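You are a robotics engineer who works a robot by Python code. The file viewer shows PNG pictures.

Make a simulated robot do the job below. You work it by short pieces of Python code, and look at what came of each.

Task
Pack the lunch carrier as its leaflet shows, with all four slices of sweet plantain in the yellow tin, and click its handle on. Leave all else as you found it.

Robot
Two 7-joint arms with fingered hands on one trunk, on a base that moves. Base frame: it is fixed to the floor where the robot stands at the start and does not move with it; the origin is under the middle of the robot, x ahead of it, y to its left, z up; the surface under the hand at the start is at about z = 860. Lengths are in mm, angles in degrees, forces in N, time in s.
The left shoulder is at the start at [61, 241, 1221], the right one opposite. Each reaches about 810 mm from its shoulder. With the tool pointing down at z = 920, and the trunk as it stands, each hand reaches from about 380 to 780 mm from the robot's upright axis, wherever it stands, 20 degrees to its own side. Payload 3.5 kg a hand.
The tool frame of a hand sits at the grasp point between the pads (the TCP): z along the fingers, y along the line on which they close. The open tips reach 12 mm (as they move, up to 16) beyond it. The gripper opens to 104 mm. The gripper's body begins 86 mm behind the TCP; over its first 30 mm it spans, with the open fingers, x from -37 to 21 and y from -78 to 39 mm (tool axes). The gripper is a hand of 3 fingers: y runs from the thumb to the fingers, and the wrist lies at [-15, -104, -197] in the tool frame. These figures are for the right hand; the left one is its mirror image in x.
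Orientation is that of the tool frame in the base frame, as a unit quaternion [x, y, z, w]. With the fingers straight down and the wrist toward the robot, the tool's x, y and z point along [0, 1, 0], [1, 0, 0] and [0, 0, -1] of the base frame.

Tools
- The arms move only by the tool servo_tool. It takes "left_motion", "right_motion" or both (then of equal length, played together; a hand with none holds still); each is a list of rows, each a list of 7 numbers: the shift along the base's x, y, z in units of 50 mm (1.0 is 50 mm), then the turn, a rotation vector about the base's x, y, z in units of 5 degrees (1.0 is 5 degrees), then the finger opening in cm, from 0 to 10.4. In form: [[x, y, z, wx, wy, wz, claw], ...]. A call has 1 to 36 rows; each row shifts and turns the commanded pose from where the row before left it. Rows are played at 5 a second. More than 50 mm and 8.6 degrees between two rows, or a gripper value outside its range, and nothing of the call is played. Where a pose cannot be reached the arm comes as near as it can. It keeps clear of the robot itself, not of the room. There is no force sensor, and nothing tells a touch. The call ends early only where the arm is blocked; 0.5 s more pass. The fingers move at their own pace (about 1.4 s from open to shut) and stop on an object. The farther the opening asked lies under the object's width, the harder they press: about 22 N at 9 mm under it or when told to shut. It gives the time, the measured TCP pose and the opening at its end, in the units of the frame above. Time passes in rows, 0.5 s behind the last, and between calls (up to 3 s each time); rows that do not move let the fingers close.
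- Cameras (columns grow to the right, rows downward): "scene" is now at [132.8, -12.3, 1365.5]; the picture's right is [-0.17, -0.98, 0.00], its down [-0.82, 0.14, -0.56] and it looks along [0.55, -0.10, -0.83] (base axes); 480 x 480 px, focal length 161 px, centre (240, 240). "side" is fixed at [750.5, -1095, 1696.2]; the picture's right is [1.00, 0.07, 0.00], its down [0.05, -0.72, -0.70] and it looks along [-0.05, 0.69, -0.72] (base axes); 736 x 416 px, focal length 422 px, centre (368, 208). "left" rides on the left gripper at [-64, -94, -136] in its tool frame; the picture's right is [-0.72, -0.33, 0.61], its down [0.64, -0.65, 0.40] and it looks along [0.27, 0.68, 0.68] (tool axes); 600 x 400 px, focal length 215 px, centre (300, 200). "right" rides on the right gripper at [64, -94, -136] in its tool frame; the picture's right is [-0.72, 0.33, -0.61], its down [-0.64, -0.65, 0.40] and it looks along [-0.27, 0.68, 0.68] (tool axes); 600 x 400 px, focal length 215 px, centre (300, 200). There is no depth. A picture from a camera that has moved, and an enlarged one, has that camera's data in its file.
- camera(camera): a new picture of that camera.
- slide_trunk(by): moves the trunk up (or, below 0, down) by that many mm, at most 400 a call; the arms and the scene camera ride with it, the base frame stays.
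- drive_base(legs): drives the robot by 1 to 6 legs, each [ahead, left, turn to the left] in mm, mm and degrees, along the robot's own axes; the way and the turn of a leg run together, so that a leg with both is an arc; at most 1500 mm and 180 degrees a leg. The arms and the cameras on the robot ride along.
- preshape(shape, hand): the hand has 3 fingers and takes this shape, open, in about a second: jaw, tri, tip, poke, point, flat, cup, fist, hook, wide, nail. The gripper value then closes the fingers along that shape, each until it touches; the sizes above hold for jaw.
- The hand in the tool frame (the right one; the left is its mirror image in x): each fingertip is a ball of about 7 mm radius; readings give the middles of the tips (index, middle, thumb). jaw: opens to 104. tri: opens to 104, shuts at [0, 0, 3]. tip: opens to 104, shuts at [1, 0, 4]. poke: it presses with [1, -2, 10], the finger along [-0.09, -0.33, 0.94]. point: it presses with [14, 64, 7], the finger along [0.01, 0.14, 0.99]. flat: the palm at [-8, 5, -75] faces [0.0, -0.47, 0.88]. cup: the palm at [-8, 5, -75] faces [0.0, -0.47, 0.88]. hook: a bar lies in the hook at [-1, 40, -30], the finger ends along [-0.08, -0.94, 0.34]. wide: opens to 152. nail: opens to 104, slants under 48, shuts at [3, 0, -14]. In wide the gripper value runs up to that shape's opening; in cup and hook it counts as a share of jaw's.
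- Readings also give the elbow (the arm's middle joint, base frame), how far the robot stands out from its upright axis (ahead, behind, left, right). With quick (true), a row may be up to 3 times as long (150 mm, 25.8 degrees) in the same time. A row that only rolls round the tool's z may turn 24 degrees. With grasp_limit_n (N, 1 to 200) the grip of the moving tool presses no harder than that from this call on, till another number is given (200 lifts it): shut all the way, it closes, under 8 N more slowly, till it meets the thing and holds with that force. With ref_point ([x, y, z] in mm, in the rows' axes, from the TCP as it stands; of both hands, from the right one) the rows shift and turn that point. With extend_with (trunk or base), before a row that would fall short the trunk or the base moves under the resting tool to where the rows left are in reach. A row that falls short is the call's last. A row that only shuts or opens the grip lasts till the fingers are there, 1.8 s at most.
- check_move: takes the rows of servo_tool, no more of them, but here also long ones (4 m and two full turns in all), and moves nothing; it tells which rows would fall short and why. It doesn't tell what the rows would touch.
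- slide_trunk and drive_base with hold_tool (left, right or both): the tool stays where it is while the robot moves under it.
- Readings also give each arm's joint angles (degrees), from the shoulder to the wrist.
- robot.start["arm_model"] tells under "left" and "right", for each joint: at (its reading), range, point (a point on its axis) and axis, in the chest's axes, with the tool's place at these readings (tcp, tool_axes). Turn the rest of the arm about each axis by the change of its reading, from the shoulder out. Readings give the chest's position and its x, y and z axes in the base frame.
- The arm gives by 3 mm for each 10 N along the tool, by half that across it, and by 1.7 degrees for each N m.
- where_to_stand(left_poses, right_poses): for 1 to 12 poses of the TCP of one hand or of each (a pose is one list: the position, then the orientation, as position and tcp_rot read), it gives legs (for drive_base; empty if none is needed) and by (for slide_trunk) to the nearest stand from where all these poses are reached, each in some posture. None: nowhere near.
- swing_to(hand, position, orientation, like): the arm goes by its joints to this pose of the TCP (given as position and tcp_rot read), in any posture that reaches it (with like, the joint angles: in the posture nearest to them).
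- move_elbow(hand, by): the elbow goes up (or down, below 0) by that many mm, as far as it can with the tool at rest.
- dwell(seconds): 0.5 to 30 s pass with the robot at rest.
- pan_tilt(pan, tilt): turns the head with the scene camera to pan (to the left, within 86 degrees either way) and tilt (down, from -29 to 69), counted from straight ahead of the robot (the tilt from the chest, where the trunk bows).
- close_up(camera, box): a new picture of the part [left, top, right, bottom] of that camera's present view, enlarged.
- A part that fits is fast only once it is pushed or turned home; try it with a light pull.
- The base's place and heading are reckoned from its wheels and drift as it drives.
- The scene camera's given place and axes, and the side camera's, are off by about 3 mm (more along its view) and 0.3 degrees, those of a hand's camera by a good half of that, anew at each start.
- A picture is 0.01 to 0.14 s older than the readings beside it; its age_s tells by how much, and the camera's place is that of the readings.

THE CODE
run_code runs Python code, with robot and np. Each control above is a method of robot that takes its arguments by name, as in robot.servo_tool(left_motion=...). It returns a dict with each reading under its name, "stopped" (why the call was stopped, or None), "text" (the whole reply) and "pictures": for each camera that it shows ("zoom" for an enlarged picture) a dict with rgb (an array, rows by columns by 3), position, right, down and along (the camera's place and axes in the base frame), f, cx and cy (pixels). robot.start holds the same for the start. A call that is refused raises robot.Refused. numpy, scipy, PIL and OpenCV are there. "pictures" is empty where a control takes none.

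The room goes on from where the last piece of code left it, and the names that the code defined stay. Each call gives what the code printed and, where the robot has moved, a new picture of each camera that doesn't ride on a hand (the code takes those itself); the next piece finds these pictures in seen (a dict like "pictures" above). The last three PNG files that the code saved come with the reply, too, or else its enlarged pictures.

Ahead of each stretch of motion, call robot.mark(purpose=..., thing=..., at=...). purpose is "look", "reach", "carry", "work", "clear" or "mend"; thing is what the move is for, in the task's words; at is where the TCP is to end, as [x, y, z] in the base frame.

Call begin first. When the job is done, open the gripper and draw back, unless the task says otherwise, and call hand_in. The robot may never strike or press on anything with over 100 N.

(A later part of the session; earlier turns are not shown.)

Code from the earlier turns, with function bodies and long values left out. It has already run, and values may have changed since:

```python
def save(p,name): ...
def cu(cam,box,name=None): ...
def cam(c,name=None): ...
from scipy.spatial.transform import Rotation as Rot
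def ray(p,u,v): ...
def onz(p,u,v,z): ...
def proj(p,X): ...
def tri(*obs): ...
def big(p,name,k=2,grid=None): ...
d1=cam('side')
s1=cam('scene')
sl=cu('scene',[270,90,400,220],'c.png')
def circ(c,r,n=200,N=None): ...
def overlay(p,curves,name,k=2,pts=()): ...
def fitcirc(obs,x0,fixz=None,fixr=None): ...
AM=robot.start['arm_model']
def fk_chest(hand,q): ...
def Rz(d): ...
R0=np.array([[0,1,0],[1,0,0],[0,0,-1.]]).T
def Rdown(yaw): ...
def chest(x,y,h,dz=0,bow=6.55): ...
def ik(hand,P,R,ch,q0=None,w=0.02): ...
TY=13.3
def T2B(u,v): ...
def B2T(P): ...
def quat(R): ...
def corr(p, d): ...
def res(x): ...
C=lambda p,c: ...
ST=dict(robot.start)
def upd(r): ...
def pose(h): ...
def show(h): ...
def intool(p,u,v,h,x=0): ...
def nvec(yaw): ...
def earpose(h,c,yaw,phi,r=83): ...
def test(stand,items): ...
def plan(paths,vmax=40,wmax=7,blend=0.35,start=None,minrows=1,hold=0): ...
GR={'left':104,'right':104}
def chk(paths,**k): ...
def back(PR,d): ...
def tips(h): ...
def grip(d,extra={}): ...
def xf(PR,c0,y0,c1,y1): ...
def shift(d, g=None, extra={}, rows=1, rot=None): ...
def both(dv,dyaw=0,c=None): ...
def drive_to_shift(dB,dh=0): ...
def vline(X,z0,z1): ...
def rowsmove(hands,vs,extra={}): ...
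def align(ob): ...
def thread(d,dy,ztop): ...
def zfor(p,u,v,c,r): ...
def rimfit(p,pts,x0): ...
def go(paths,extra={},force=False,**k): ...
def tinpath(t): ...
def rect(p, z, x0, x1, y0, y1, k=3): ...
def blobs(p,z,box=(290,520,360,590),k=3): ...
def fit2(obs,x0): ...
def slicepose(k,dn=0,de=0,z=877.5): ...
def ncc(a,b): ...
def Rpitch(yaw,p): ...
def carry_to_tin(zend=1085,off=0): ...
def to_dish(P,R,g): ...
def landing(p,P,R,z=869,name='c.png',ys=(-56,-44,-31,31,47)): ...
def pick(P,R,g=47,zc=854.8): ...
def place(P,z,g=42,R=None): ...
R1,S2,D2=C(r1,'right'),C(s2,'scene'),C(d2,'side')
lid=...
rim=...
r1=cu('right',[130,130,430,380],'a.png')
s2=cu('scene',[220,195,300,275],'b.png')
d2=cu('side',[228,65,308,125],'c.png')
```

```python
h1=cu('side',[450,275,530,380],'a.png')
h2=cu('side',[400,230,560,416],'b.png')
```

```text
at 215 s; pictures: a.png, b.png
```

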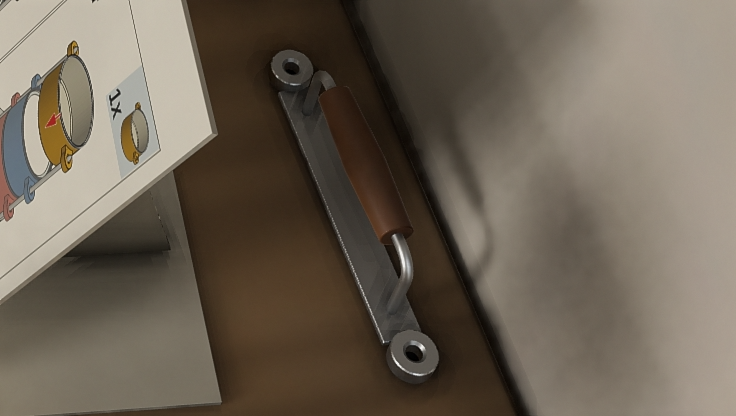

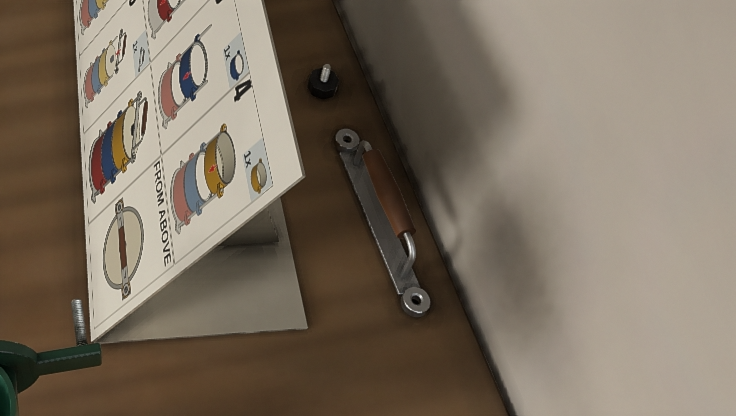

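```python
H1=C(h1,'side'); H2=C(h2,'side')
for z in(870,874,878):
    a=onz(H1,291,66,z); b=onz(H1,413,351,z); print(z,a.round(1),b.round(1),np.linalg.norm(a-b).round(1),B2T(a).round(),B2T(b).round())
a=onz(H1,291,66,874); b=onz(H1,413,351,874); eh=(a-b)/np.linalg.norm(a-b); nh=np.array([eh[1],-eh[0],0]); ch_=(a+b)/2
print('yaw',np.degrees(np.arctan2(nh[1],nh[0])),ch_,B2T(ch_))
def onplane(p,u,v,P0,nrm):
    o,d=ray(p,u,v); X=o+d*((P0-o)@nrm)/(d@nrm); return X
for nm,uv in dict(gripL=(336,94),gripR=(397,234),legL=(309,107),legR=(395,305),bendR=(407,262),bendL=(322,76)).items():
    X=onplane(H1,*uv,ch_,nh); print(nm,round((X-ch_)@eh,1),round(X[2],1))
for uv in [(343,0),(400,135),(455,262),(519,414)]: X=onz(H1,*uv,861); print('wall',B2T(X).round(),round((X-ch_)@nh))
print('foot',[B2T(onz(H2,*uv,862)).round() for uv in[(307,329),(281,200),(90,343)]],'screw',B2T(onz(H2,323,85,868)).round())
print('leaf top R',B2T(tri((C(sl,'scene'),431,44),(H2,304,177))[0]).round(),'top L',B2T(tri((C(sl,'scene'),93,92),(C(d1,'side'),411,143))[0]).round())
print('bar width',np.linalg.norm(onz(H1,384,343,867)-onz(H1,420,329,867)))
X=onplane(H1,366,165,ch_,nh); o,d=ray(H1,366,165); print('grip dia',38/H1['f']*((X-o)@H1['along']))
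```

```text
870 [ 945.6 -543.9  870. ] [ 990.2 -710.2  870. ] 172.2 [ 795. -747.  870.] [ 800. -919.  870.]
874 [ 944.7 -546.5  874. ] [ 989. -712.  874.] 171.3 [ 794. -749.  874.] [ 799. -920.  874.]
878 [ 943.7 -549.2  878. ] [ 987.9 -713.9  878. ] 170.5 [ 792. -752.  878.] [ 797. -922.  878.]
yaw 15.007634188389298 [ 966.86301407 -629.27122797  874.        ] [ 796.16697755 -834.82004659  874.        ]
gripL 39.1 917.4
gripR -43.0 916.0
legL 57.8 874.6
legR -61.9 876.1
bendR -56.9 913.2
bendL 55.5 909.7
wall [ 845. -702.  861.] 53
wall [ 844. -795.  861.] 49
wall [ 844. -873.  861.] 47
wall [ 844. -955.  861.] 44
foot [array([ 698., -926.,  862.]), array([ 711., -800.,  862.]), array([ 506., -907.,  862.])] screw [ 793. -678.  868.]
leaf top R [ 659. -923. 1126.] top L [ 696. -506. 1126.]
bar width 21.32230371636109
grip dia 19.769817553781326
at 215 s; pictures: none, as the robot has not moved
```

```python
for uv in[(278,243),(222,246)]: print('rib',B2T(onz(H2,*uv,864)).round())
X=onz(H1,168,250,864); 
o,d=ray(H1,150,188); e13=nvec(13.3)[1]; t=((X-o)@e13)/(d@e13); print('rib edge',B2T(X).round(),B2T(o+t*d).round())
robot.mark(purpose='clear',thing='lid',at=[470,-330,1200])
r=upd(robot.servo_tool(right_motion=[[0,0,1.5/50,0,0,0,3.0],[0,0,0,0,0,0,4.6]])); GR['right']=46
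Pr,Rr=pose('right')
r=go({'right':[(Pr+[0,0,65],Rr,44),(np.r_[T2B(410,-330),1205],Rdown(14),36)]},vmax=40,blend=0.45)
s2=cu('scene',[215,190,305,285],'a.png'); d2=cu('side',[220,55,330,175],'b.png')
```

```text
rib [ 695. -844.  864.]
rib [ 642. -838.  864.]
rib edge [ 695. -842.  864.] [ 677. -842.  935.]
  err right [ 0.6 -0.3 -0.7] 0.4 | right [ 475.5 -227.1 1204.3] yaw 14.4 z [ 0.002 -0.001 -1.   ] grip 37.2 q [99.4, 74.1, -76.2, 123.8, 74.2, -80.8, 49.0] elbow [238.6, -499.7, 1323.0] t 219.0
at 219 s; pictures: scene, side, a.png, b.png
```

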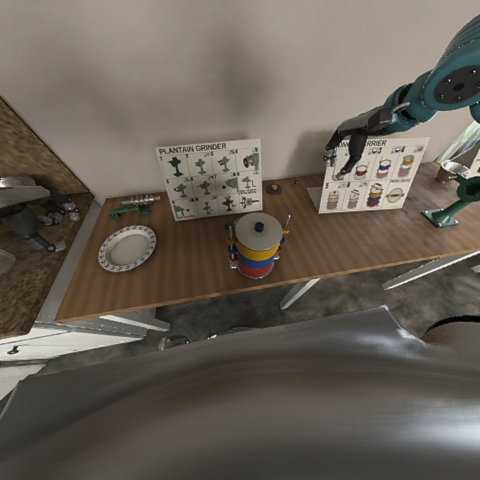

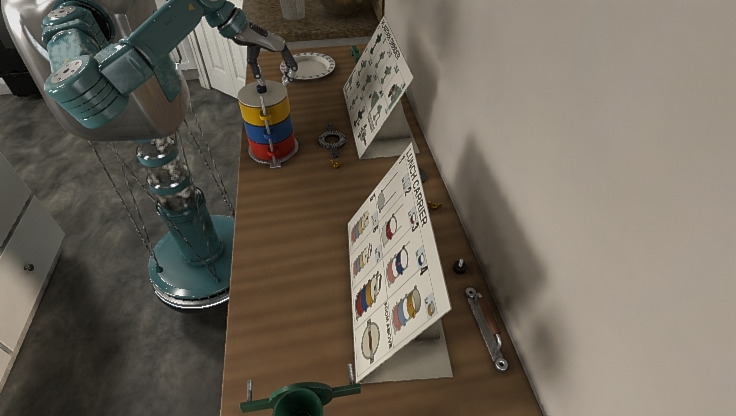

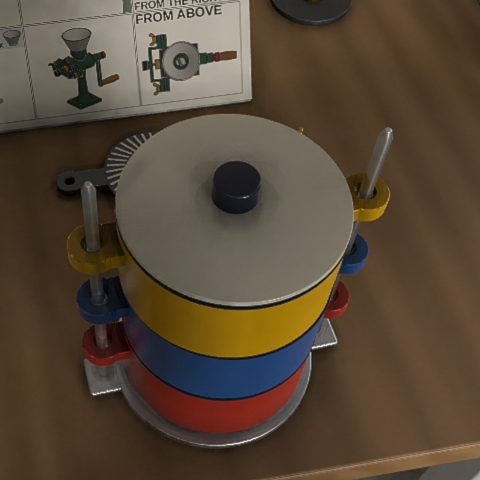

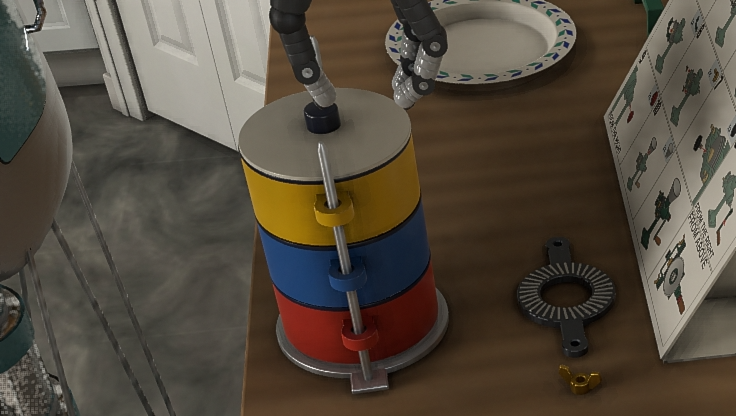

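```python
sc_=cu('scene',[410,140,480,230],'a.png')
S1c=C(s1,'scene')
print('cup base',B2T(onz(S1c,398.5,148,862)).round(), 'rim', [B2T(onz(S1c,405,134,z)).round() for z in(930,960,990)])
def seg_d(P,a,b):
    a=np.array(a,float);b=np.array(b,float);t=np.clip(((P-a)@(b-a))/((b-a)@(b-a)),0,1); return np.linalg.norm(P-(a+t[:,None]*(b-a)),axis=1)
def tri_d(P,A,B,Cc):
    A,B,Cc=[np.array(x,float) for x in(A,B,Cc)]; N=np.cross(B-A,Cc-A); N/=np.linalg.norm(N); d=(P-A)@N; Q=P-d[:,None]*N
    ins=np.ones(len(P),bool)
    for a,b in((A,B),(B,Cc),(Cc,A)): ins&=(np.cross(b-a,Q-a)@N)>=0
    return np.where(ins,np.abs(d),np.minimum(np.minimum(seg_d(P,A,B),seg_d(P,B,Cc)),seg_d(P,Cc,A)))
OB=dict(BL=(548,-496,866),BR=(510,-912,866),TR=(659,-923,1126),TL=(696,-506,1126),wall=844,cup=(700,-1190))
def obst(P):
    o=OB; d={}
    d['leaf']=np.minimum(tri_d(P,o['BL'],o['BR'],o['TR']),tri_d(P,o['BL'],o['TR'],o['TL']))
    d['rib']=tri_d(P,(517,-842,866),(695,-842,864),(641,-842,1080))
    d['wall']=o['wall']-P[:,0]
    d['grind']=np.min([seg_d(P,(330,-980,1041),(520,-980,1041))-12,seg_d(P,(343,-980,1041),(343,-943,1041))-5,seg_d(P,(502,-980,1041),(502,-943,1041))-5,seg_d(P,(427,-990,1041),(427,-991,1041))-56,seg_d(P,(427,-985,1041),(427,-1110,1041))-38,seg_d(P,(427,-1035,1080),(427,-1035,1112))-45,seg_d(P,(427,-1025,860),(427,-1025,1040))-30],0)
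    d['cup']=seg_d(P,(*o['cup'],880),(*o['cup'],930))-75
    d['table']=P[:,2]-861
    return d
HS=np.array([[6,25,3,8],[-11,25,3,8],[0,-25,2,9],[6,38,-14,9],[-11,38,-14,9],[6,47,-42,10],[-11,47,-42,10],[0,-35,-22,10],[0,-40,-56,13],[0,-35,-75,20],
 [4,28,-80,15],[-18,28,-80,15],[2,0,-100,20],[-18,0,-100,20],[-8,-35,-112,30],[-15,-62,-142,38],[-15,-78,-163,42],[64,-94,-136,26],[40,-90,-150,18]],float)
def RT(p,phi,psi=0):
    # table-frame orientation: pitch p (fingers forward), roll phi (lean right), yaw psi
    return Rz(psi)@Rot.from_euler('x',phi,degrees=True).as_matrix()@Rot.from_euler('y',-p,degrees=True).as_matrix()@R0
print(RT(14,52)[:,2],RT(14,52)@np.array([-15,-104,-197]))
def clear(PT,RTm,el=None,sh=None):
    S=[np.c_[PT+HS[:,:3]@RTm.T,HS[:,3]]]; nm=['hand']*17+['cam']*2
    w=PT+RTm@np.array([-15,-104,-197.])
    if el is not None:
        ax=np.cross(w-el,RTm@np.array([0,.6,.8])); ax/=np.linalg.norm(ax)
        S.append(np.array([[*(w+k*ax),45] for k in(-18,0,18)])); nm+=['wrist']*3
        S.append(np.array([[*(w+(el-w)*t),48] for t in np.linspace(0.15,0.9,8)])); nm+=['fore']*8
        S.append(np.array([[*(el+(sh-el)*t),58] for t in np.linspace(0,0.7,5)])); nm+=['upper']*5
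    S=np.vstack(S); out={}
    for k,d in obst(S[:,:3]).items():
        c=d-S[:,3]; i=np.argmin(c); out[k]=(round(c[i]),nm[i])
    return out
def elbow_at(sh,w,sw):
    d=w-sh; L=np.linalg.norm(d); a=(303**2-280**2+L*L)/(2*L)
    if L>580: return None
    r=np.sqrt(max(303**2-a*a,0)); d/=L; up=np.array([0,0,1.])-d*d[2]; up/=np.linalg.norm(up); rt=np.cross(d,up)
    return sh+a*d+r*(np.cos(np.radians(sw))*up+np.sin(np.radians(sw))*rt)
for p,phi,psi in[(14,52,2),(14,52,10),(12,45,10),(10,40,12),(14,60,8)]:
    Rm=RT(p,phi,psi); PT=np.array([793,-845,914])-Rm@np.array([-2.5,0,3.5]); w=PT+Rm@np.array([-15,-104,-197.])
    for sh in[(220,-1100,1300),(200,-1200,1300),(240,-1150,1380)]:
        sh=np.array(sh,float)
        for sw in(30,60,90):
            el=elbow_at(sh,w,sw)
            if el is None: continue
            c=clear(PT,Rm,el,sh); print((p,phi,psi),w.round(),sh,round(np.linalg.norm(w-sh)),sw,el.round(),c['leaf'],c['rib'],c['wall'],c['grind'],c['cup'])
```

```text
cup base [  669. -1306.   862.] rim [array([  689., -1307.,   930.]), array([  650., -1219.,   960.]), array([  611., -1132.,   990.])]
[ 0.2419219   0.76460347 -0.5973737 ] [-148.56936897 -140.03555128   90.37249019]
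(14, 52, 2) [ 649. -991. 1008.] [  220. -1100.  1300.] 530 30 [  516. -1088.  1235.] (25, 'wrist') (32, 'cam') (5, 'hand') (44, 'fore') (84, 'wrist')
(14, 52, 2) [ 649. -991. 1008.] [  220. -1100.  1300.] 530 60 [  503. -1137.  1198.] (25, 'wrist') (32, 'cam') (5, 'hand') (41, 'upper') (82, 'wrist')
(14, 52, 2) [ 649. -991. 1008.] [  220. -1100.  1300.] 530 90 [  474. -1161.  1147.] (26, 'cam') (32, 'cam') (5, 'hand') (28, 'upper') (83, 'wrist')
(14, 52, 2) [ 649. -991. 1008.] [  200. -1200.  1300.] 574 30 [  464. -1105.  1186.] (26, 'cam') (32, 'cam') (5, 'hand') (3, 'fore') (86, 'wrist')
(14, 52, 2) [ 649. -991. 1008.] [  200. -1200.  1300.] 574 60 [  463. -1125.  1170.] (25, 'wrist') (32, 'cam') (5, 'hand') (7, 'fore') (83, 'wrist')
(14, 52, 2) [ 649. -991. 1008.] [  200. -1200.  1300.] 574 90 [  455. -1137.  1148.] (25, 'wrist') (32, 'cam') (5, 'hand') (6, 'fore') (82, 'wrist')
(14, 52, 2) [ 649. -991. 1008.] [  240. -1150.  1380.] 575 30 [  487. -1080.  1219.] (26, 'cam') (32, 'cam') (5, 'hand') (23, 'fore') (86, 'wrist')
(14, 52, 2) [ 649. -991. 1008.] [  240. -1150.  1380.] 575 60 [  483. -1101.  1205.] (26, 'wrist') (32, 'cam') (5, 'hand') (20, 'fore') (84, 'wrist')
(14, 52, 2) [ 649. -991. 1008.] [  240. -1150.  1380.] 575 90 [  470. -1113.  1187.] (25, 'wrist') (32, 'cam') (5, 'hand') (10, 'fore') (84, 'wrist')
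(14, 52, 10) [  670. -1010.  1008.] [  220. -1100.  1300.] 544 30 [  513. -1095.  1224.] (35, 'cam') (50, 'cam') (-2, 'hand') (41, 'upper') (69, 'wrist')
(14, 52, 10) [  670. -1010.  1008.] [  220. -1100.  1300.] 544 60 [  501. -1136.  1192.] (35, 'cam') (50, 'cam') (-2, 'hand') (36, 'upper') (68, 'wrist')
(14, 52, 10) [  670. -1010.  1008.] [  220. -1100.  1300.] 544 90 [  476. -1156.  1148.] (35, 'cam') (50, 'cam') (-2, 'hand') (24, 'upper') (73, 'fore')
(12, 45, 10) [  675. -1000.  1029.] [  220. -1100.  1300.] 539 30 [  517. -1092.  1241.] (31, 'cam') (40, 'cam') (-3, 'hand') (53, 'upper') (87, 'wrist')
(12, 45, 10) [  675. -1000.  1029.] [  220. -1100.  1300.] 539 60 [  506. -1136.  1206.] (31, 'cam') (40, 'cam') (-3, 'hand') (45, 'upper') (85, 'wrist')
(12, 45, 10) [  675. -1000.  1029.] [  220. -1100.  1300.] 539 90 [  482. -1156.  1158.] (31, 'cam') (40, 'cam') (-3, 'hand') (29, 'upper') (84, 'wrist')
(12, 45, 10) [  675. -1000.  1029.] [  240. -1150.  1380.] 579 30 [  489. -1083.  1221.] (31, 'cam') (40, 'cam') (-3, 'hand') (32, 'upper') (93, 'wrist')
(12, 45, 10) [  675. -1000.  1029.] [  240. -1150.  1380.] 579 60 [  486. -1097.  1211.] (31, 'cam') (40, 'cam') (-3, 'hand') (28, 'upper') (93, 'wrist')
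(12, 45, 10) [  675. -1000.  1029.] [  240. -1150.  1380.] 579 90 [  477. -1105.  1197.] (31, 'cam') (40, 'cam') (-3, 'hand') (18, 'upper') (95, 'wrist')
(10, 40, 12) [ 685. -996. 1043.] [  220. -1100.  1300.] 541 30 [  518. -1089.  1249.] (32, 'cam') (38, 'cam') (-5, 'hand') (58, 'upper') (102, 'wrist')
(10, 40, 12) [ 685. -996. 1043.] [  220. -1100.  1300.] 541 60 [  509. -1132.  1214.] (32, 'cam') (38, 'cam') (-5, 'hand') (48, 'upper') (103, 'fore')
(10, 40, 12) [ 685. -996. 1043.] [  220. -1100.  1300.] 541 90 [  487. -1151.  1166.] (32, 'cam') (38, 'cam') (-5, 'hand') (30, 'upper') (88, 'wrist')
(10, 40, 12) [ 685. -996. 1043.] [  240. -1150.  1380.] 579 30 [  494. -1081.  1230.] (32, 'cam') (38, 'cam') (-5, 'hand') (40, 'upper') (104, 'wrist')
(10, 40, 12) [ 685. -996. 1043.] [  240. -1150.  1380.] 579 60 [  491. -1095.  1219.] (32, 'cam') (38, 'cam') (-5, 'hand') (36, 'upper') (102, 'wrist')
(10, 40, 12) [ 685. -996. 1043.] [  240. -1150.  1380.] 579 90 [  483. -1103.  1205.] (32, 'cam') (38, 'cam') (-5, 'hand') (25, 'upper') (98, 'wrist')
(14, 60, 8) [  666. -1017.   988.] [  220. -1100.  1300.] 551 30 [  508. -1095.  1205.] (40, 'cam') (61, 'cam') (-1, 'hand') (26, 'upper') (55, 'wrist')
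(14, 60, 8) [  666. -1017.   988.] [  220. -1100.  1300.] 551 60 [  495. -1133.  1176.] (40, 'cam') (61, 'cam') (-1, 'hand') (25, 'upper') (54, 'wrist')
(14, 60, 8) [  666. -1017.   988.] [  220. -1100.  1300.] 551 90 [  470. -1151.  1137.] (40, 'cam') (61, 'cam') (-1, 'hand') (16, 'upper') (57, 'wrist')
at 219 s; pictures: a.png
```

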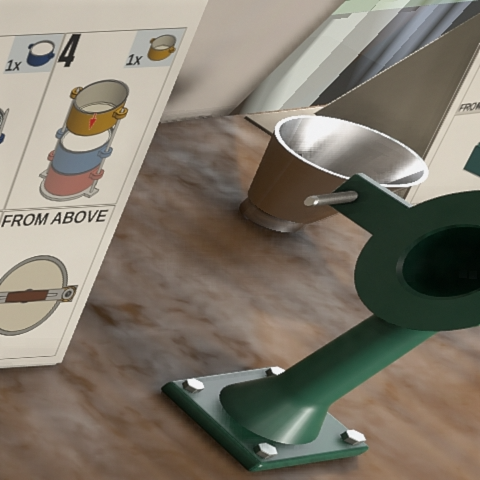

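```python
OB['cup']=(669,-1306)
def arc_to(uT,vT,hT):
    x,y,h=ST['robot x, y, heading']; tgt=T2B(uT,vT); dh=hT+TY-h
    d=Rz(-h-dh/2)@np.r_[tgt-[x,y],0]/np.sinc(np.radians(dh)/2/np.pi)
    r=upd(robot.drive_base(legs=[[float(d[0]),float(d[1]),float(dh)]]))
    print(ST['robot x, y, heading'],B2T(ST['robot x, y, heading'][:2]+[0]).round()); show('left'); show('right'); return r
robot.mark(purpose='reach',thing='handle',at=[*T2B(793,-848).round().tolist(),916])
r=arc_to(45,-950,38)
print(r['text'][:200])
print('TCP T',B2T(pose('right')[0]).round(),'elbow',B2T(ST['right_elbow']).round(),'chest',B2T(ST['chest position']).round())
pr=cam('right','a.png'); s2=cu('scene',[200,100,440,340],'b.png')
```

```text
[267.5, -900.7, 52.4] [  53. -938.    0.]
left [ 253.2 -419.8 1170.3] yaw 52.4 z [ 0.004 -0.001 -1.   ] grip 59.6 q [103.1, 84.1, -84.2, 140.4, 71.4, -78.4, 58.3] elbow [-100.3, -499.7, 1314.8] t 224.2
right [ 785.2 -746.6 1202.8] yaw 53.3 z [ 0.004 -0.001 -1.   ] grip 37.2 q [99.4, 74.0, -76.2, 123.9, 74.1, -80.9, 49.1] elbow [773.6, -1105.7, 1322.8] t 224.2
t: 224.2
left_position: [253.2, -419.8, 1170.3]
left_tcp_rot: [0.322, 0.947, 0.0, 0.002]
left_grip_width: 59.6
left_shape: nail
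left_fingertips: [[-0.3, 36.2, -5.7], [9.0, -4.6, -47.0], [0.0, -38.1, -
TCP T [ 592. -907. 1203.] elbow [  498. -1254.  1323.] chest [  68. -928. 1306.]
at 224 s; pictures: scene, side, a.png, b.png
```

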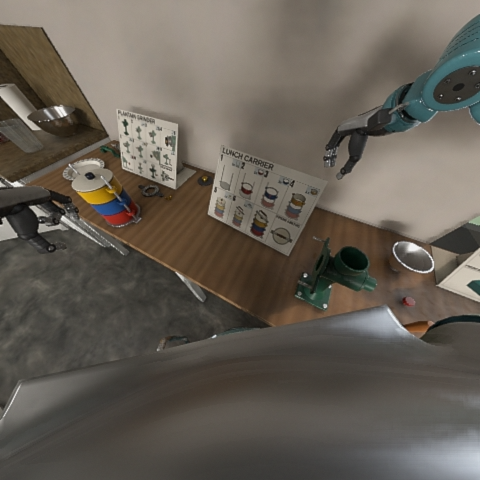

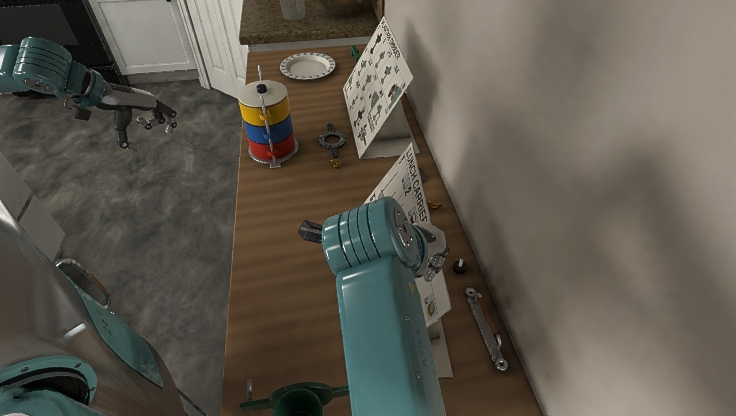

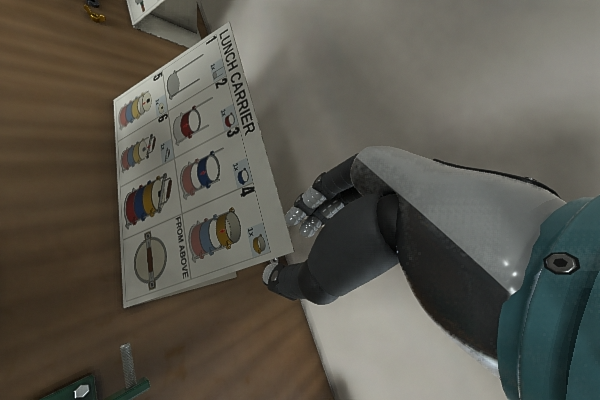

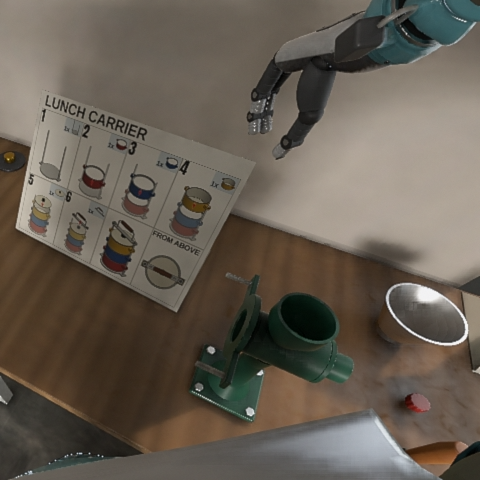

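```python
S2=C(s2,'scene'); PRc=C(pr,'right')
obs=dict(TR=[(S2,256,163),(PRc,293,252)],BR=[(S2,177,312),(PRc,124,307)],TL=[(S2,44,91),(PRc,230,22)],BL=[(S2,15,229),(PRc,113,100)])
for k,o in obs.items():
    X,e_=tri(*o); z=OB[k][2]; print(k,B2T(X).round(),e_,[B2T(onz(*a,z)).round()[:2] for a in o],OB[k])
print('wall',[B2T(onz(S2,*uv,861)).round()[:2] for uv in[(240,214),(330,244),(430,278)]],[B2T(onz(PRc,*uv,861)).round()[:2] for uv in[(308,325),(333,398)]])
print('hopper',[B2T(onz(S2,307,318,z)).round() for z in(1110,1130)],'stud',B2T(onz(S2,226,275,1041)).round(),B2T(onz(S2,196,364,1041)).round(),'cup',B2T(onz(S2,427,313,935)).round())
h1=cu('side',[400,215,530,385],'a.png')
overlay(C(h1,'side'),[],'a.png',1,tips('right'))
```

```text
TR [ 655. -912. 1127.] [1.2, 1.2] [array([ 657., -911.]), array([ 656., -913.])] (659, -923, 1126)
BR [ 506. -900.  871.] [0.4, 0.4] [array([ 509., -900.]), array([ 506., -900.])] (510, -912, 866)
TL [ 688. -497. 1128.] [0.9, 0.9] [array([ 690., -496.]), array([ 691., -491.])] (696, -506, 1126)
BL [ 538. -479.  865.] [1.0, 1.0] [array([ 537., -479.]), array([ 537., -482.])] (548, -496, 866)
wall [array([ 855., -944.]), array([  857., -1153.]), array([  856., -1353.])] [array([  845., -1088.]), array([  847., -1252.])]
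hopper [array([  420., -1026.,  1110.]), array([  403., -1018.,  1130.])] stud [ 495. -938. 1041.] [ 338. -941. 1041.] cup [  676. -1285.   935.]
at 224 s; pictures: a.png
```

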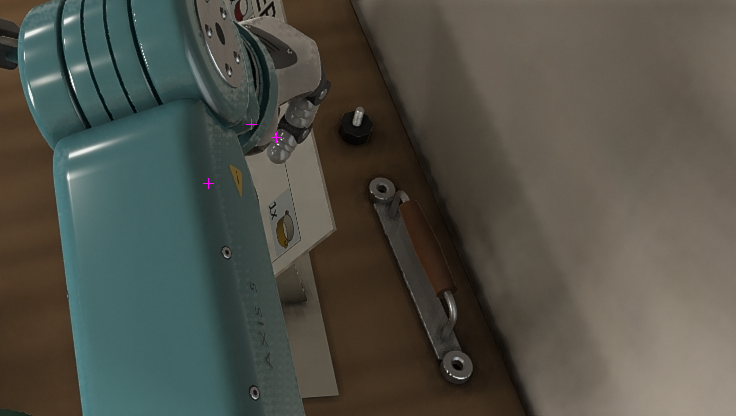

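```python
print(HS.round())
for k in ['right_position','right_tcp_rot','right_joint angles','right_elbow','chest position','chest axes','head pan, tilt','stands out','trunk travel left (down, up)']: print(k,ST[k])
ps=cam('scene','s.png'); pr=cam('right','r.png'); pd=cam('side','d.png')
```

```text
[[   6.   25.    3.    8.]
 [ -11.   25.    3.    8.]
 [   0.  -25.    2.    9.]
 [   6.   38.  -14.    9.]
 [ -11.   38.  -14.    9.]
 [   6.   47.  -42.   10.]
 [ -11.   47.  -42.   10.]
 [   0.  -35.  -22.   10.]
 [   0.  -40.  -56.   13.]
 [   0.  -35.  -75.   20.]
 [   4.   28.  -80.   15.]
 [ -18.   28.  -80.   15.]
 [   2.    0. -100.   20.]
 [ -18.    0. -100.   20.]
 [  -8.  -35. -112.   30.]
 [ -15.  -62. -142.   38.]
 [ -15.  -78. -163.   42.]
 [  64.  -94. -136.   26.]
 [  40.  -90. -150.   18.]]
right_position [785.2, -746.6, 1202.8]
right_tcp_rot [0.315, 0.949, 0.0, 0.002]
right_joint angles [99.4, 74.0, -76.2, 123.9, 74.1, -80.9, 49.1]
right_elbow [773.6, -1105.7, 1322.8]
chest position [279.8, -887.2, 1305.7]
chest axes [[0.61, 0.79, -0.0616], [-0.7915, 0.6111, 0.0002], [0.0378, 0.0486, 0.9981]]
head pan, tilt [-10.0, 56.1]
stands out [505.0, 240.0, 602.0, 591.0]
trunk travel left (down, up) [-400.0, 354.0]
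at 224 s; pictures: s.png, r.png, d.png
```

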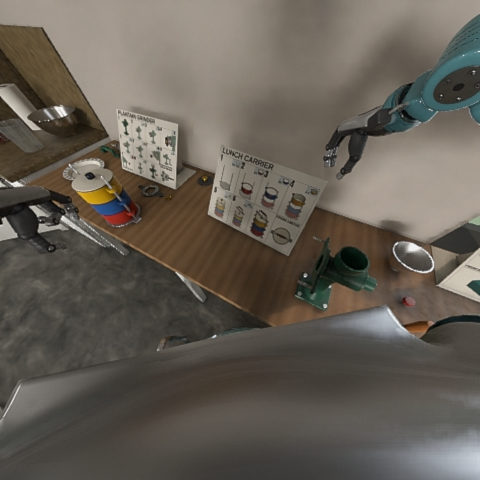

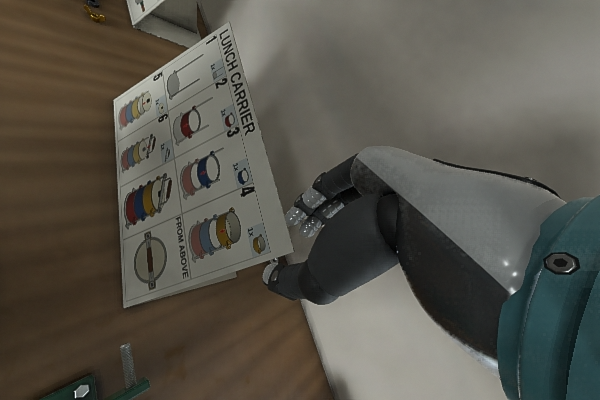

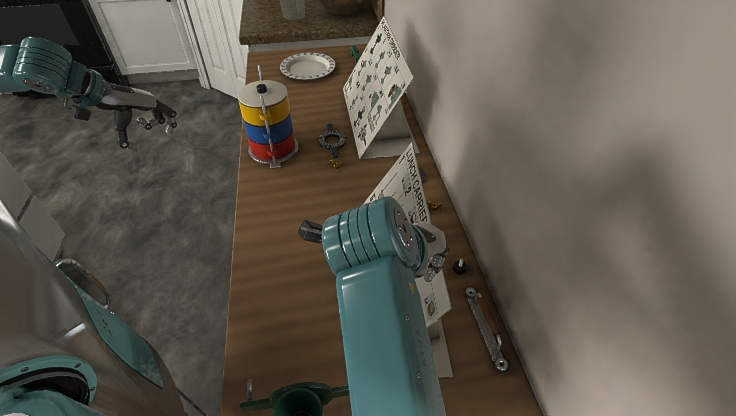

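```python
a=cu('side',[440,270,540,390],'a.png'); b=cu('right',[110,120,210,310],'b.png'); c=cu('side',[225,55,315,180],'c.png')
```

```text
at 224 s; pictures: a.png, b.png, c.png
```

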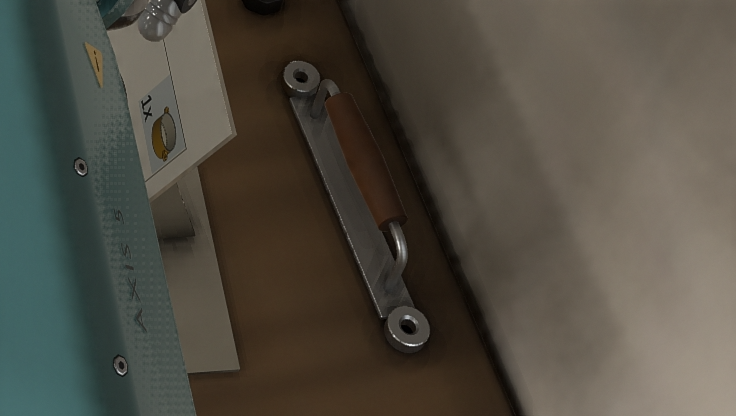

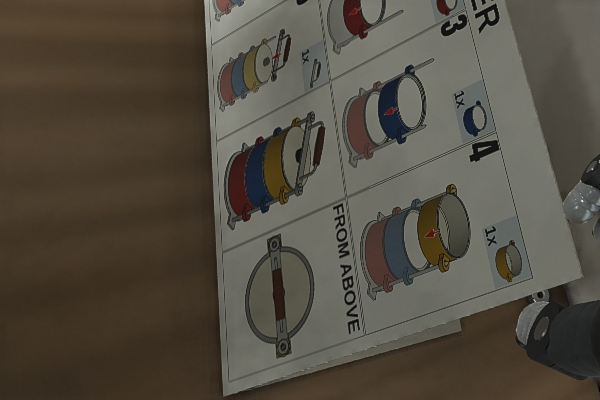

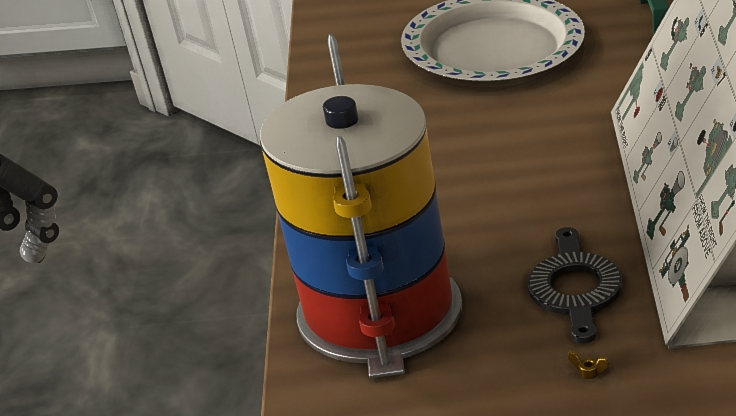

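```python
z=cu('right',[255,235,300,275],'a.png')
OBw=dict(OB)
OB.update({'BL':(538,-479,866),'BR':(506,-900,866),'TR':(655,-912,1127),'TL':(688,-497,1126),'wall':843,'cup':(668,-1290)})
def obst(P):
    o=OB; d={}
    d['leaf']=np.minimum(tri_d(P,o['BL'],o['BR'],o['TR']),tri_d(P,o['BL'],o['TR'],o['TL']))
    d['rib']=tri_d(P,(513,-831,866),(691,-831,864),(637,-831,1080))
    d['wall']=o['wall']-P[:,0]
    Q=P-np.array([-6,4,0])
    d['grind']=np.min([seg_d(Q,(330,-980,1041),(520,-980,1041))-12,seg_d(Q,(343,-980,1041),(343,-943,1041))-5,seg_d(Q,(502,-980,1041),(502,-943,1041))-5,seg_d(Q,(427,-990,1041),(427,-991,1041))-56,seg_d(Q,(427,-985,1041),(427,-1110,1041))-38,seg_d(Q,(427,-1035,1080),(427,-1035,1112))-45,seg_d(Q,(427,-1025,860),(427,-1025,1040))-30],0)
    d['cup']=seg_d(P,(*o['cup'],880),(*o['cup'],930))-75
    d['table']=P[:,2]-861
    return d
def TP(PT,RTm): return Rz(TY)@np.array(PT,float), Rz(TY)@RTm
def sim(hand,rows,every=1):
    P,R=pose(hand); q=np.array(ST[hand+'_joint angles'],float); ch=(np.array(ST['chest position']),np.array(ST['chest axes']).T)
    for i,r_ in enumerate(rows):
        P=P+np.array(r_[:3])*50; R=Rot.from_rotvec(np.radians(np.array(r_[3:6])*5)).as_matrix()@R
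        q,e,pts,m=ik(hand,P,R,ch,q)
        el=B2T(pts[3]); sh=B2T(pts[1])
        if i%every==0 or i==len(rows)-1: print(i,B2T(P).round(),'el',el.round(),'e',round(e,1),'m',round(m),q.round(),{k:v for k,v in clear(B2T(P),Rz(-TY)@R,el,sh).items()})
Rg=RT(14,51,2); Hc=np.array([792,-822,914.])
Pg=Hc+np.array([0,-10,0])-Rg@np.array([-2.5,0,3.5])*np.array([1,0,1])+np.array([-2,0,0]); print(Pg,Rg.round(2))
W1=np.array([690,-975,1150.]); W2=Pg-Rg[:,2]*110+np.array([-8,0,15])
path=[(*TP(W1,RT(10,38,14)),36),(*TP(W2,Rg),36)]
rows=plan({'right':path})['right_motion']; print(len(rows)); sim('right',rows)
print(robot.check_move(right_motion=rows)['text'])
```

```text
[ 789.19098903 -832.          918.080059  ] [[-0.02  0.98  0.22]
 [ 0.63 -0.15  0.76]
 [ 0.78  0.15 -0.61]]
13
0 [ 598. -911. 1200.] el [  492. -1262.  1317.] e 0.0 m 20 [ 97.  76. -74. 124.  73. -79.  50.] {'leaf': (69, 'hand'), 'rib': (126, 'hand'), 'wall': (191, 'hand'), 'grind': (151, 'upper'), 'cup': (293, 'upper'), 'table': (327, 'hand')}
1 [ 609. -919. 1194.] el [  482. -1278.  1308.] e 0.0 m 20 [ 89.  80. -68. 124.  72. -74.  52.] {'leaf': (59, 'hand'), 'rib': (124, 'hand'), 'wall': (178, 'hand'), 'grind': (152, 'hand'), 'cup': (289, 'upper'), 'table': (321, 'hand')}
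2 [ 623. -928. 1186.] el [  468. -1296.  1302.] e 0.0 m 20 [ 76.  84. -58. 124.  71. -68.  54.] {'leaf': (50, 'hand'), 'rib': (125, 'hand'), 'wall': (163, 'hand'), 'grind': (149, 'hand'), 'cup': (289, 'upper'), 'table': (312, 'hand')}
3 [ 637. -938. 1179.] el [  453. -1313.  1303.] e 0.0 m 21 [ 56.  88. -42. 123.  71. -59.  57.] {'leaf': (46, 'hand'), 'rib': (128, 'hand'), 'wall': (148, 'hand'), 'grind': (148, 'hand'), 'cup': (298, 'upper'), 'table': (304, 'hand')}
4 [ 651. -948. 1171.] el [  439. -1326.  1321.] e 0.0 m 22 [ 42.  94. -35. 122.  70. -48.  63.] {'leaf': (46, 'hand'), 'rib': (135, 'hand'), 'wall': (133, 'hand'), 'grind': (149, 'hand'), 'cup': (316, 'fore'), 'table': (296, 'hand')}
5 [ 665. -958. 1164.] el [  428. -1334.  1330.] e 0.0 m 24 [ 47.  97. -45. 120.  69. -39.  69.] {'leaf': (52, 'hand'), 'rib': (143, 'hand'), 'wall': (119, 'hand'), 'grind': (152, 'hand'), 'cup': (305, 'hand'), 'table': (288, 'hand')}
6 [ 679. -965. 1154.] el [  423. -1338.  1332.] e 0.0 m 25 [ 49.  98. -52. 119.  65. -31.  76.] {'leaf': (52, 'hand'), 'rib': (146, 'hand'), 'wall': (106, 'hand'), 'grind': (148, 'wrist'), 'cup': (281, 'hand'), 'table': (279, 'hand')}
7 [ 693. -966. 1136.] el [  426. -1336.  1325.] e 0.0 m 28 [ 49.  97. -58. 116.  54. -25.  89.] {'leaf': (48, 'hand'), 'rib': (140, 'hand'), 'wall': (93, 'hand'), 'grind': (133, 'wrist'), 'cup': (255, 'hand'), 'table': (261, 'hand')}
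8 [ 708. -958. 1109.] el [  438. -1327.  1308.] e 0.0 m 30 [ 48.  93. -61. 114.  36. -22. 107.] {'leaf': (50, 'hand'), 'rib': (129, 'hand'), 'wall': (80, 'hand'), 'grind': (114, 'wrist'), 'cup': (231, 'hand'), 'table': (234, 'hand')}
9 [ 724. -945. 1075.] el [  449. -1314.  1273.] e 0.0 m 35 [ 19.  86. -35. 109.  20. -23. 120.] {'leaf': (59, 'hand'), 'rib': (118, 'hand'), 'wall': (67, 'hand'), 'grind': (98, 'wrist'), 'cup': (203, 'wrist'), 'table': (200, 'hand')}
10 [ 739. -932. 1041.] el [  439. -1298.  1196.] e 0.0 m 40 [  8.  70. -19. 104.  20. -27. 108.] {'leaf': (60, 'cam'), 'rib': (108, 'hand'), 'wall': (54, 'hand'), 'grind': (89, 'fore'), 'cup': (171, 'fore'), 'table': (166, 'hand')}
11 [ 751. -921. 1014.] el [  410. -1261.  1115.] e 0.0 m 46 [  6.  51.  -6.  98.  26. -30.  85.] {'leaf': (38, 'cam'), 'rib': (102, 'hand'), 'wall': (43, 'hand'), 'grind': (40, 'fore'), 'cup': (148, 'fore'), 'table': (138, 'hand')}
12 [ 757. -916. 1000.] el [  395. -1235.  1084.] e 0.0 m 49 [  7.  43.  -1.  95.  27. -31.  75.] {'leaf': (29, 'cam'), 'rib': (99, 'hand'), 'wall': (38, 'hand'), 'grind': (11, 'fore'), 'cup': (144, 'fore'), 'table': (125, 'hand')}
every row is in reach
right fingertips at the last pose, as now bent (base frame): [[971.0, -709.0, 1008.0], [975.0, -719.0, 995.0], [922.0, -717.0, 996.0]]
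at 224 s; pictures: scene, side, a.png
```

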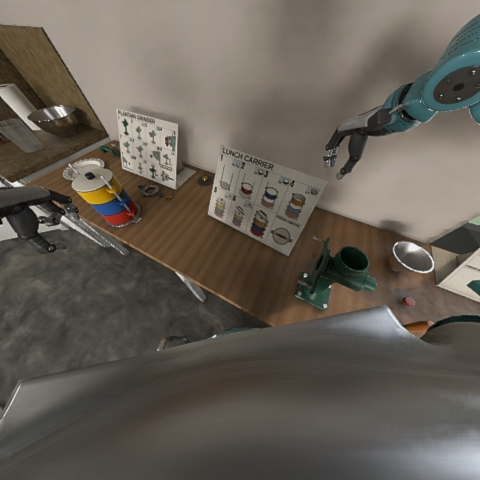

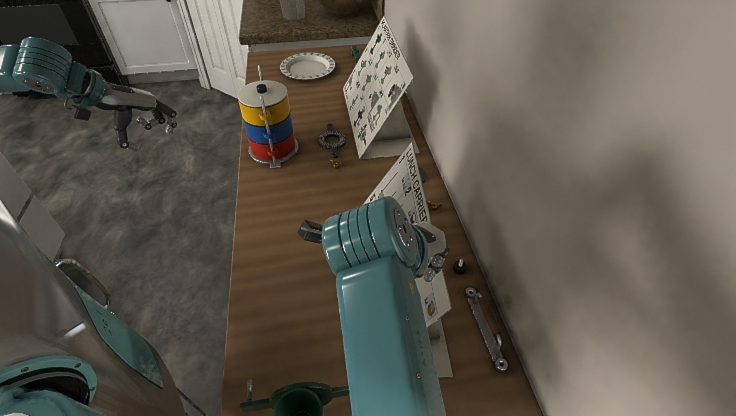

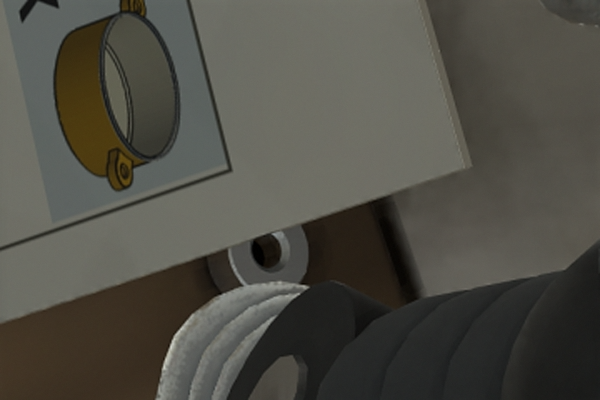

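```python
X=onz(C(z,'right'),268,250,872); print('ring R',B2T(X).round(1))
W2a=np.array([735,-938,1055.])
robot.mark(purpose='reach',thing='handle',at=[float(a) for a in TP(Pg,Rg)[0]])
r=go({'right':[(*TP(W1,RT(10,38,14)),36),(*TP(W2a,Rg),36)]},vmax=32,wmax=6.5)
print('el',B2T(ST['right_elbow']).round(),ST['right_joint angles'],ST['chest position'])
pr1=cam('right','r.png')
```

```text
ring R [ 800.2 -910.   872. ]
  err right [-0.5 -0.2 -0.4] 0.1 | right [ 930.6 -744.  1054.6] yaw 4.4 z [ 0.034  0.791 -0.61 ] grip 37.2 q [74.0, 83.3, -99.6, 107.6, -11.5, -29.2, 161.3] elbow [748.8, -1153.1, 1277.4] t 227.2
el [  463. -1294.  1277.] [74.0, 83.3, -99.6, 107.6, -11.5, -29.2, 161.3] [279.8, -887.0, 1305.7]
at 227 s; pictures: scene, side, r.png
```

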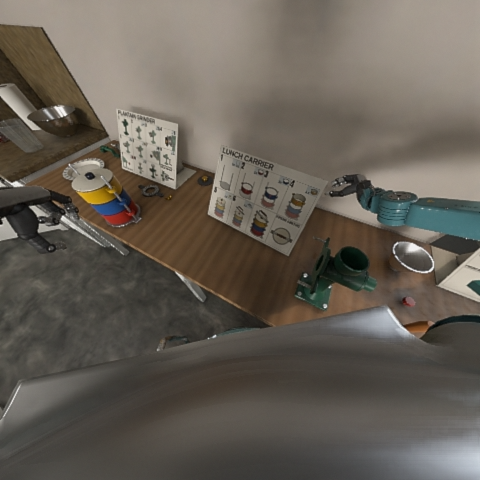

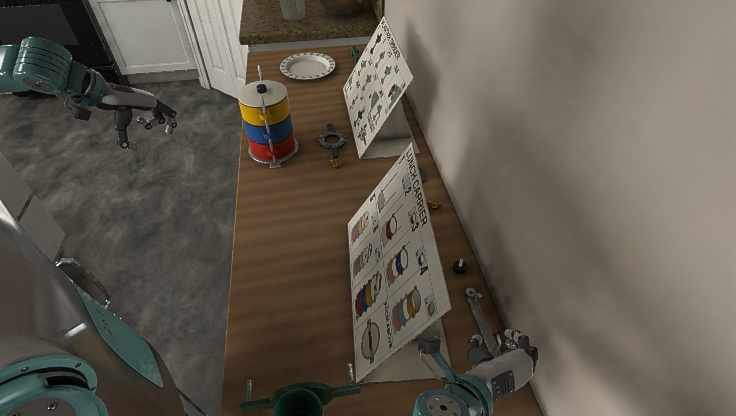

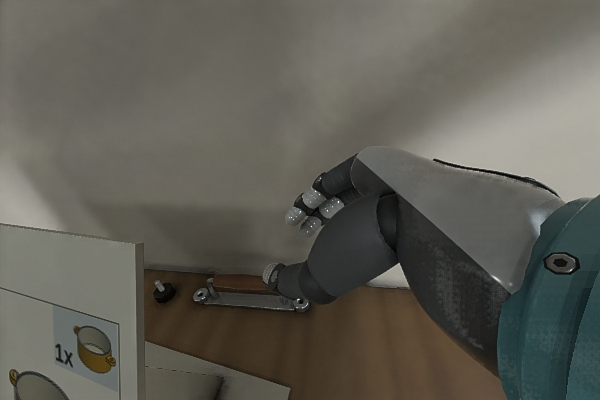

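```python
print(AM['right']['range'])
z1=cu('right',[185,245,320,335],'a.png')
z1b=cu('side',[400,300,560,416],'b.png')
```

```text
[[-66.0, 170.0], [-23.0, 147.0], [-147.0, 147.0], [2.0, 144.0], [-164.0, 164.0], [-115.0, 115.0], [-172.0, 172.0]]
at 227 s; pictures: a.png, b.png
```

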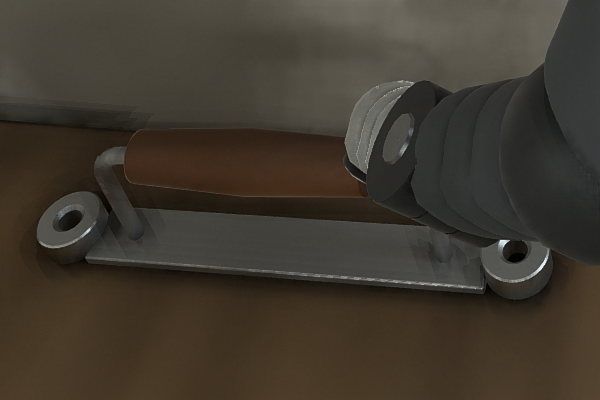

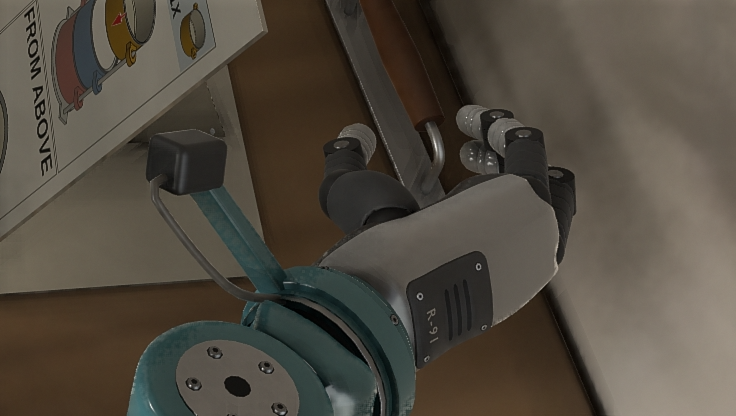

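```python
p=C(z1,'right')
for zz in (870,872,874):
    L=B2T(onz(p,68,219,zz)); Rr=B2T(onz(p,515,250,zz)); print(zz,L.round(1),Rr.round(1),np.linalg.norm(L-Rr).round(1),((L+Rr)/2).round(1),np.degrees(np.arctan2(-(L-Rr)[0],(L-Rr)[1])).round(2))
print('tri R',B2T(tri((p,515,250),(C(z,'right'),268,250))[0]))
for uv in [(0,120),(130,131)]: print('wall/table edge',B2T(onz(p,*uv,861)).round())
pp=C(pr1,'right')
for uv in [(145,269),(405,288),(365,285)]: print('edge',B2T(onz(pp,*uv,861)).round())
# grip ends
for uv in [(126,158),(250,163),(345,168)]:
    o,d=ray(p,*uv); o=B2T(o); d=B2T(d); 
    print([ (o+d*(zz-o[2])/d[2]).round(1) for zz in (910,914,918)])
print('TR',B2T(tri((pp,143,244),(C(pr,'right'),291,254))[0]))
print(B2T(p['position']))
```

```text
870 [ 789.5 -735.5  870. ] [ 797.6 -909.1  870. ] 173.7 [ 793.5 -822.3  870. ] 2.67
872 [ 788.3 -737.2  872. ] [ 796.3 -909.6  872. ] 172.6 [ 792.3 -823.4  872. ] 2.67
874 [ 787.1 -738.9  874. ] [ 795.1 -910.1  874. ] 171.4 [ 791.1 -824.5  874. ] 2.67
tri R [ 794.76653886 -910.45527002  877.4       ]
wall/table edge [ 837. -664.  861.]
wall/table edge [ 837. -730.  861.]
edge [ 835. -567.  861.]
edge [  845. -1065.   861.]
edge [  844. -1005.   861.]
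[array([ 790.4, -775.9,  910. ]), array([ 787.6, -779.1,  914. ]), array([ 784.9, -782.3,  918. ])]
[array([ 793.2, -822.5,  910. ]), array([ 790.4, -825. ,  914. ]), array([ 787.6, -827.5,  918. ])]
[array([ 794.8, -856.7,  910. ]), array([ 792. , -858.7,  914. ]), array([ 789.2, -860.7,  918. ])]
TR [ 652.8548801  -914.82575146 1125.6       ]
[ 610.44705985 -987.40077581 1171.48876306]
at 227 s; pictures: none, as the robot has not moved
```

```python
P,R=pose('right'); q=C(z1b,'side')
tp=np.array(ST['right_fingertips']); print('tips T',[B2T(t).round() for t in tp]); print('TCP',B2T(P).round(1))
# drift by rings seen in the side camera
qa=C(a,'side') if isinstance(a,dict) else None
print('side rings',B2T(onz(qa,301,76,872)).round(1),B2T(onz(qa,408,326,872)).round(1))
dr=np.array([788.3,-737.2,872])-B2T(onz(qa,301,76,872)), np.array([796.3,-909.6,872])-B2T(onz(qa,408,326,872)); print(dr)
for nm,uv,zz in [('thumb',(357,143),tp[2][2]),('ring pip',(577,185),1066),('ring pip',(577,185),1050),('mcp',(558,240),1100),('mcp',(558,240),1115),('idx pip',(547,140),1092)]:
    X=B2T(onz(q,*uv,zz))+dr[1]; print(nm,X.round(),(X-B2T(P)).round(), ((Rz(-TY)@R).T@(X-B2T(P))).round())
zs=cu('scene',[315,160,395,230],'a.png')
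```

```text
tips T [array([11., 23.,  4.]), array([-5., 28.,  4.]), array([ -6., -25.,   3.])]
TCP [ 734.5 -938.1 1054.6]
side rings [ 794.3 -748.7  872. ] [ 799.5 -920.6  872. ]
(array([-6.04083933e+00,  1.15217630e+01,  1.13686838e-13]), array([-3.16264785e+00,  1.10059729e+01,  1.13686838e-13]))
thumb [1071. -457.    3.] [  337.   481. -1052.] [-523.   94. 1081.]
ring pip [ 785. -975. 1066.] [ 51. -36.  11.] [-15.  57. -24.]
ring pip [ 793. -968. 1050.] [ 58. -30.  -5.] [-24.  61.  -8.]
mcp [  751. -1009.  1100.] [ 16. -71.  45.] [ -9.  34. -78.]
mcp [  744. -1014.  1115.] [  9. -76.  60.] [ -1.  30. -93.]
idx pip [ 769. -964. 1092.] [ 34. -26.  37.] [ 12.  43. -35.]
at 227 s; pictures: a.png
```

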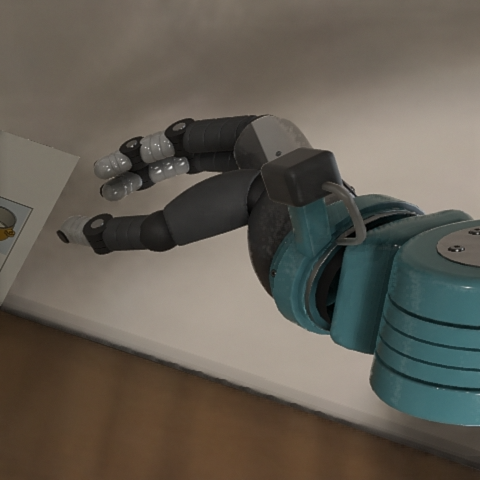

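```python
OB['wall']=841; OB['TR']=(653,-914,1126)
def RT2(p,phi,psi=2.67): return Rz(psi)@Rot.from_euler('y',-p,degrees=True).as_matrix()@Rot.from_euler('x',phi,degrees=True).as_matrix()@R0
Hc=np.array([792.3,-823.5,912.])
ch=(np.array(ST['chest position']),np.array(ST['chest axes']).T)
q=np.array(ST['right_joint angles']); _,_,pts=fk_chest('right',q); pts=(ch[1]@pts.T).T+ch[0]; shT=B2T(pts[1]); print(shT, B2T(pts[3]))
for p_,phi in [(14,50),(18,50),(22,50),(26,50),(22,45),(26,45),(30,45),(22,55),(26,55)]:
    Rm=RT2(p_,phi); Pm=Hc+np.array([0.3,-6,0])-Rm@np.array([-2.5,0,3.5])+np.array([-1.5,0,0])
    w=Pm+Rm@np.array([-15,-104,-197.])
    out=[]
    for sw in (30,60,80):
        el=elbow_at(shT,w,sw); c=clear(Pm,Rm,el,shT); out.append((sw,el.round().tolist(),c['grind'][0]))
    print(p_,phi,Pm.round(),w.round(),{k:c[k] for k in('leaf','rib','wall','table')},out)
```

```text
[  235.21024627 -1101.83198108  1304.464     ] [  466.90093223 -1295.46295481  1278.66593624]
14 50 [ 790. -831.  916.] [ 669. -997. 1003.] {'leaf': (36, 'cam'), 'rib': (45, 'cam'), 'wall': (-2, 'hand'), 'table': (39, 'hand')} [(30, [528.0, -1088.0, 1226.0], 49), (60, [515.0, -1133.0, 1193.0], 43), (80, [498.0, -1151.0, 1163.0], 35)]
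18 50 [ 790. -831.  916.] [ 663. -997.  993.] {'leaf': (34, 'cam'), 'rib': (43, 'cam'), 'wall': (0, 'hand'), 'table': (37, 'hand')} [(30, [526.0, -1088.0, 1220.0], 44), (60, [513.0, -1133.0, 1187.0], 39), (80, [496.0, -1150.0, 1157.0], 32)]
22 50 [ 790. -831.  916.] [ 658. -998.  984.] {'leaf': (33, 'cam'), 'rib': (43, 'cam'), 'wall': (3, 'hand'), 'table': (35, 'hand')} [(30, [524.0, -1087.0, 1213.0], 38), (60, [510.0, -1131.0, 1181.0], 34), (80, [493.0, -1149.0, 1152.0], 28)]
26 50 [ 789. -831.  916.] [ 653. -998.  974.] {'leaf': (32, 'cam'), 'rib': (43, 'cam'), 'wall': (6, 'hand'), 'table': (34, 'hand')} [(30, [521.0, -1085.0, 1204.0], 30), (60, [507.0, -1129.0, 1174.0], 28), (80, [490.0, -1146.0, 1146.0], 23)]
22 45 [ 790. -830.  916.] [ 652. -987.  996.] {'leaf': (28, 'cam'), 'rib': (31, 'cam'), 'wall': (4, 'hand'), 'table': (35, 'hand')} [(30, [528.0, -1083.0, 1228.0], 48), (60, [515.0, -1133.0, 1192.0], 43), (80, [497.0, -1152.0, 1160.0], 35)]
26 45 [ 789. -830.  916.] [ 647. -987.  986.] {'leaf': (27, 'cam'), 'rib': (31, 'cam'), 'wall': (7, 'hand'), 'table': (34, 'hand')} [(30, [525.0, -1082.0, 1220.0], 42), (60, [512.0, -1131.0, 1185.0], 37), (80, [494.0, -1151.0, 1154.0], 30)]
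30 45 [ 789. -830.  916.] [ 642. -987.  975.] {'leaf': (27, 'cam'), 'rib': (31, 'cam'), 'wall': (10, 'hand'), 'table': (32, 'hand')} [(30, [523.0, -1081.0, 1211.0], 34), (60, [509.0, -1128.0, 1177.0], 31), (80, [491.0, -1148.0, 1148.0], 25)]
22 55 [ 790. -831.  916.] [  664. -1007.   970.] {'leaf': (39, 'cam'), 'rib': (55, 'cam'), 'wall': (2, 'hand'), 'table': (35, 'hand')} [(30, [517.0, -1088.0, 1195.0], 24), (60, [504.0, -1126.0, 1167.0], 23), (80, [489.0, -1141.0, 1143.0], 18)]
26 55 [ 789. -831.  916.] [  660. -1007.   961.] {'leaf': (39, 'cam'), 'rib': (55, 'cam'), 'wall': (4, 'hand'), 'table': (34, 'hand')} [(30, [514.0, -1086.0, 1186.0], 16), (60, [501.0, -1122.0, 1160.0], 16), (80, [485.0, -1137.0, 1137.0], 12)]
at 227 s; pictures: none, as the robot has not moved
```

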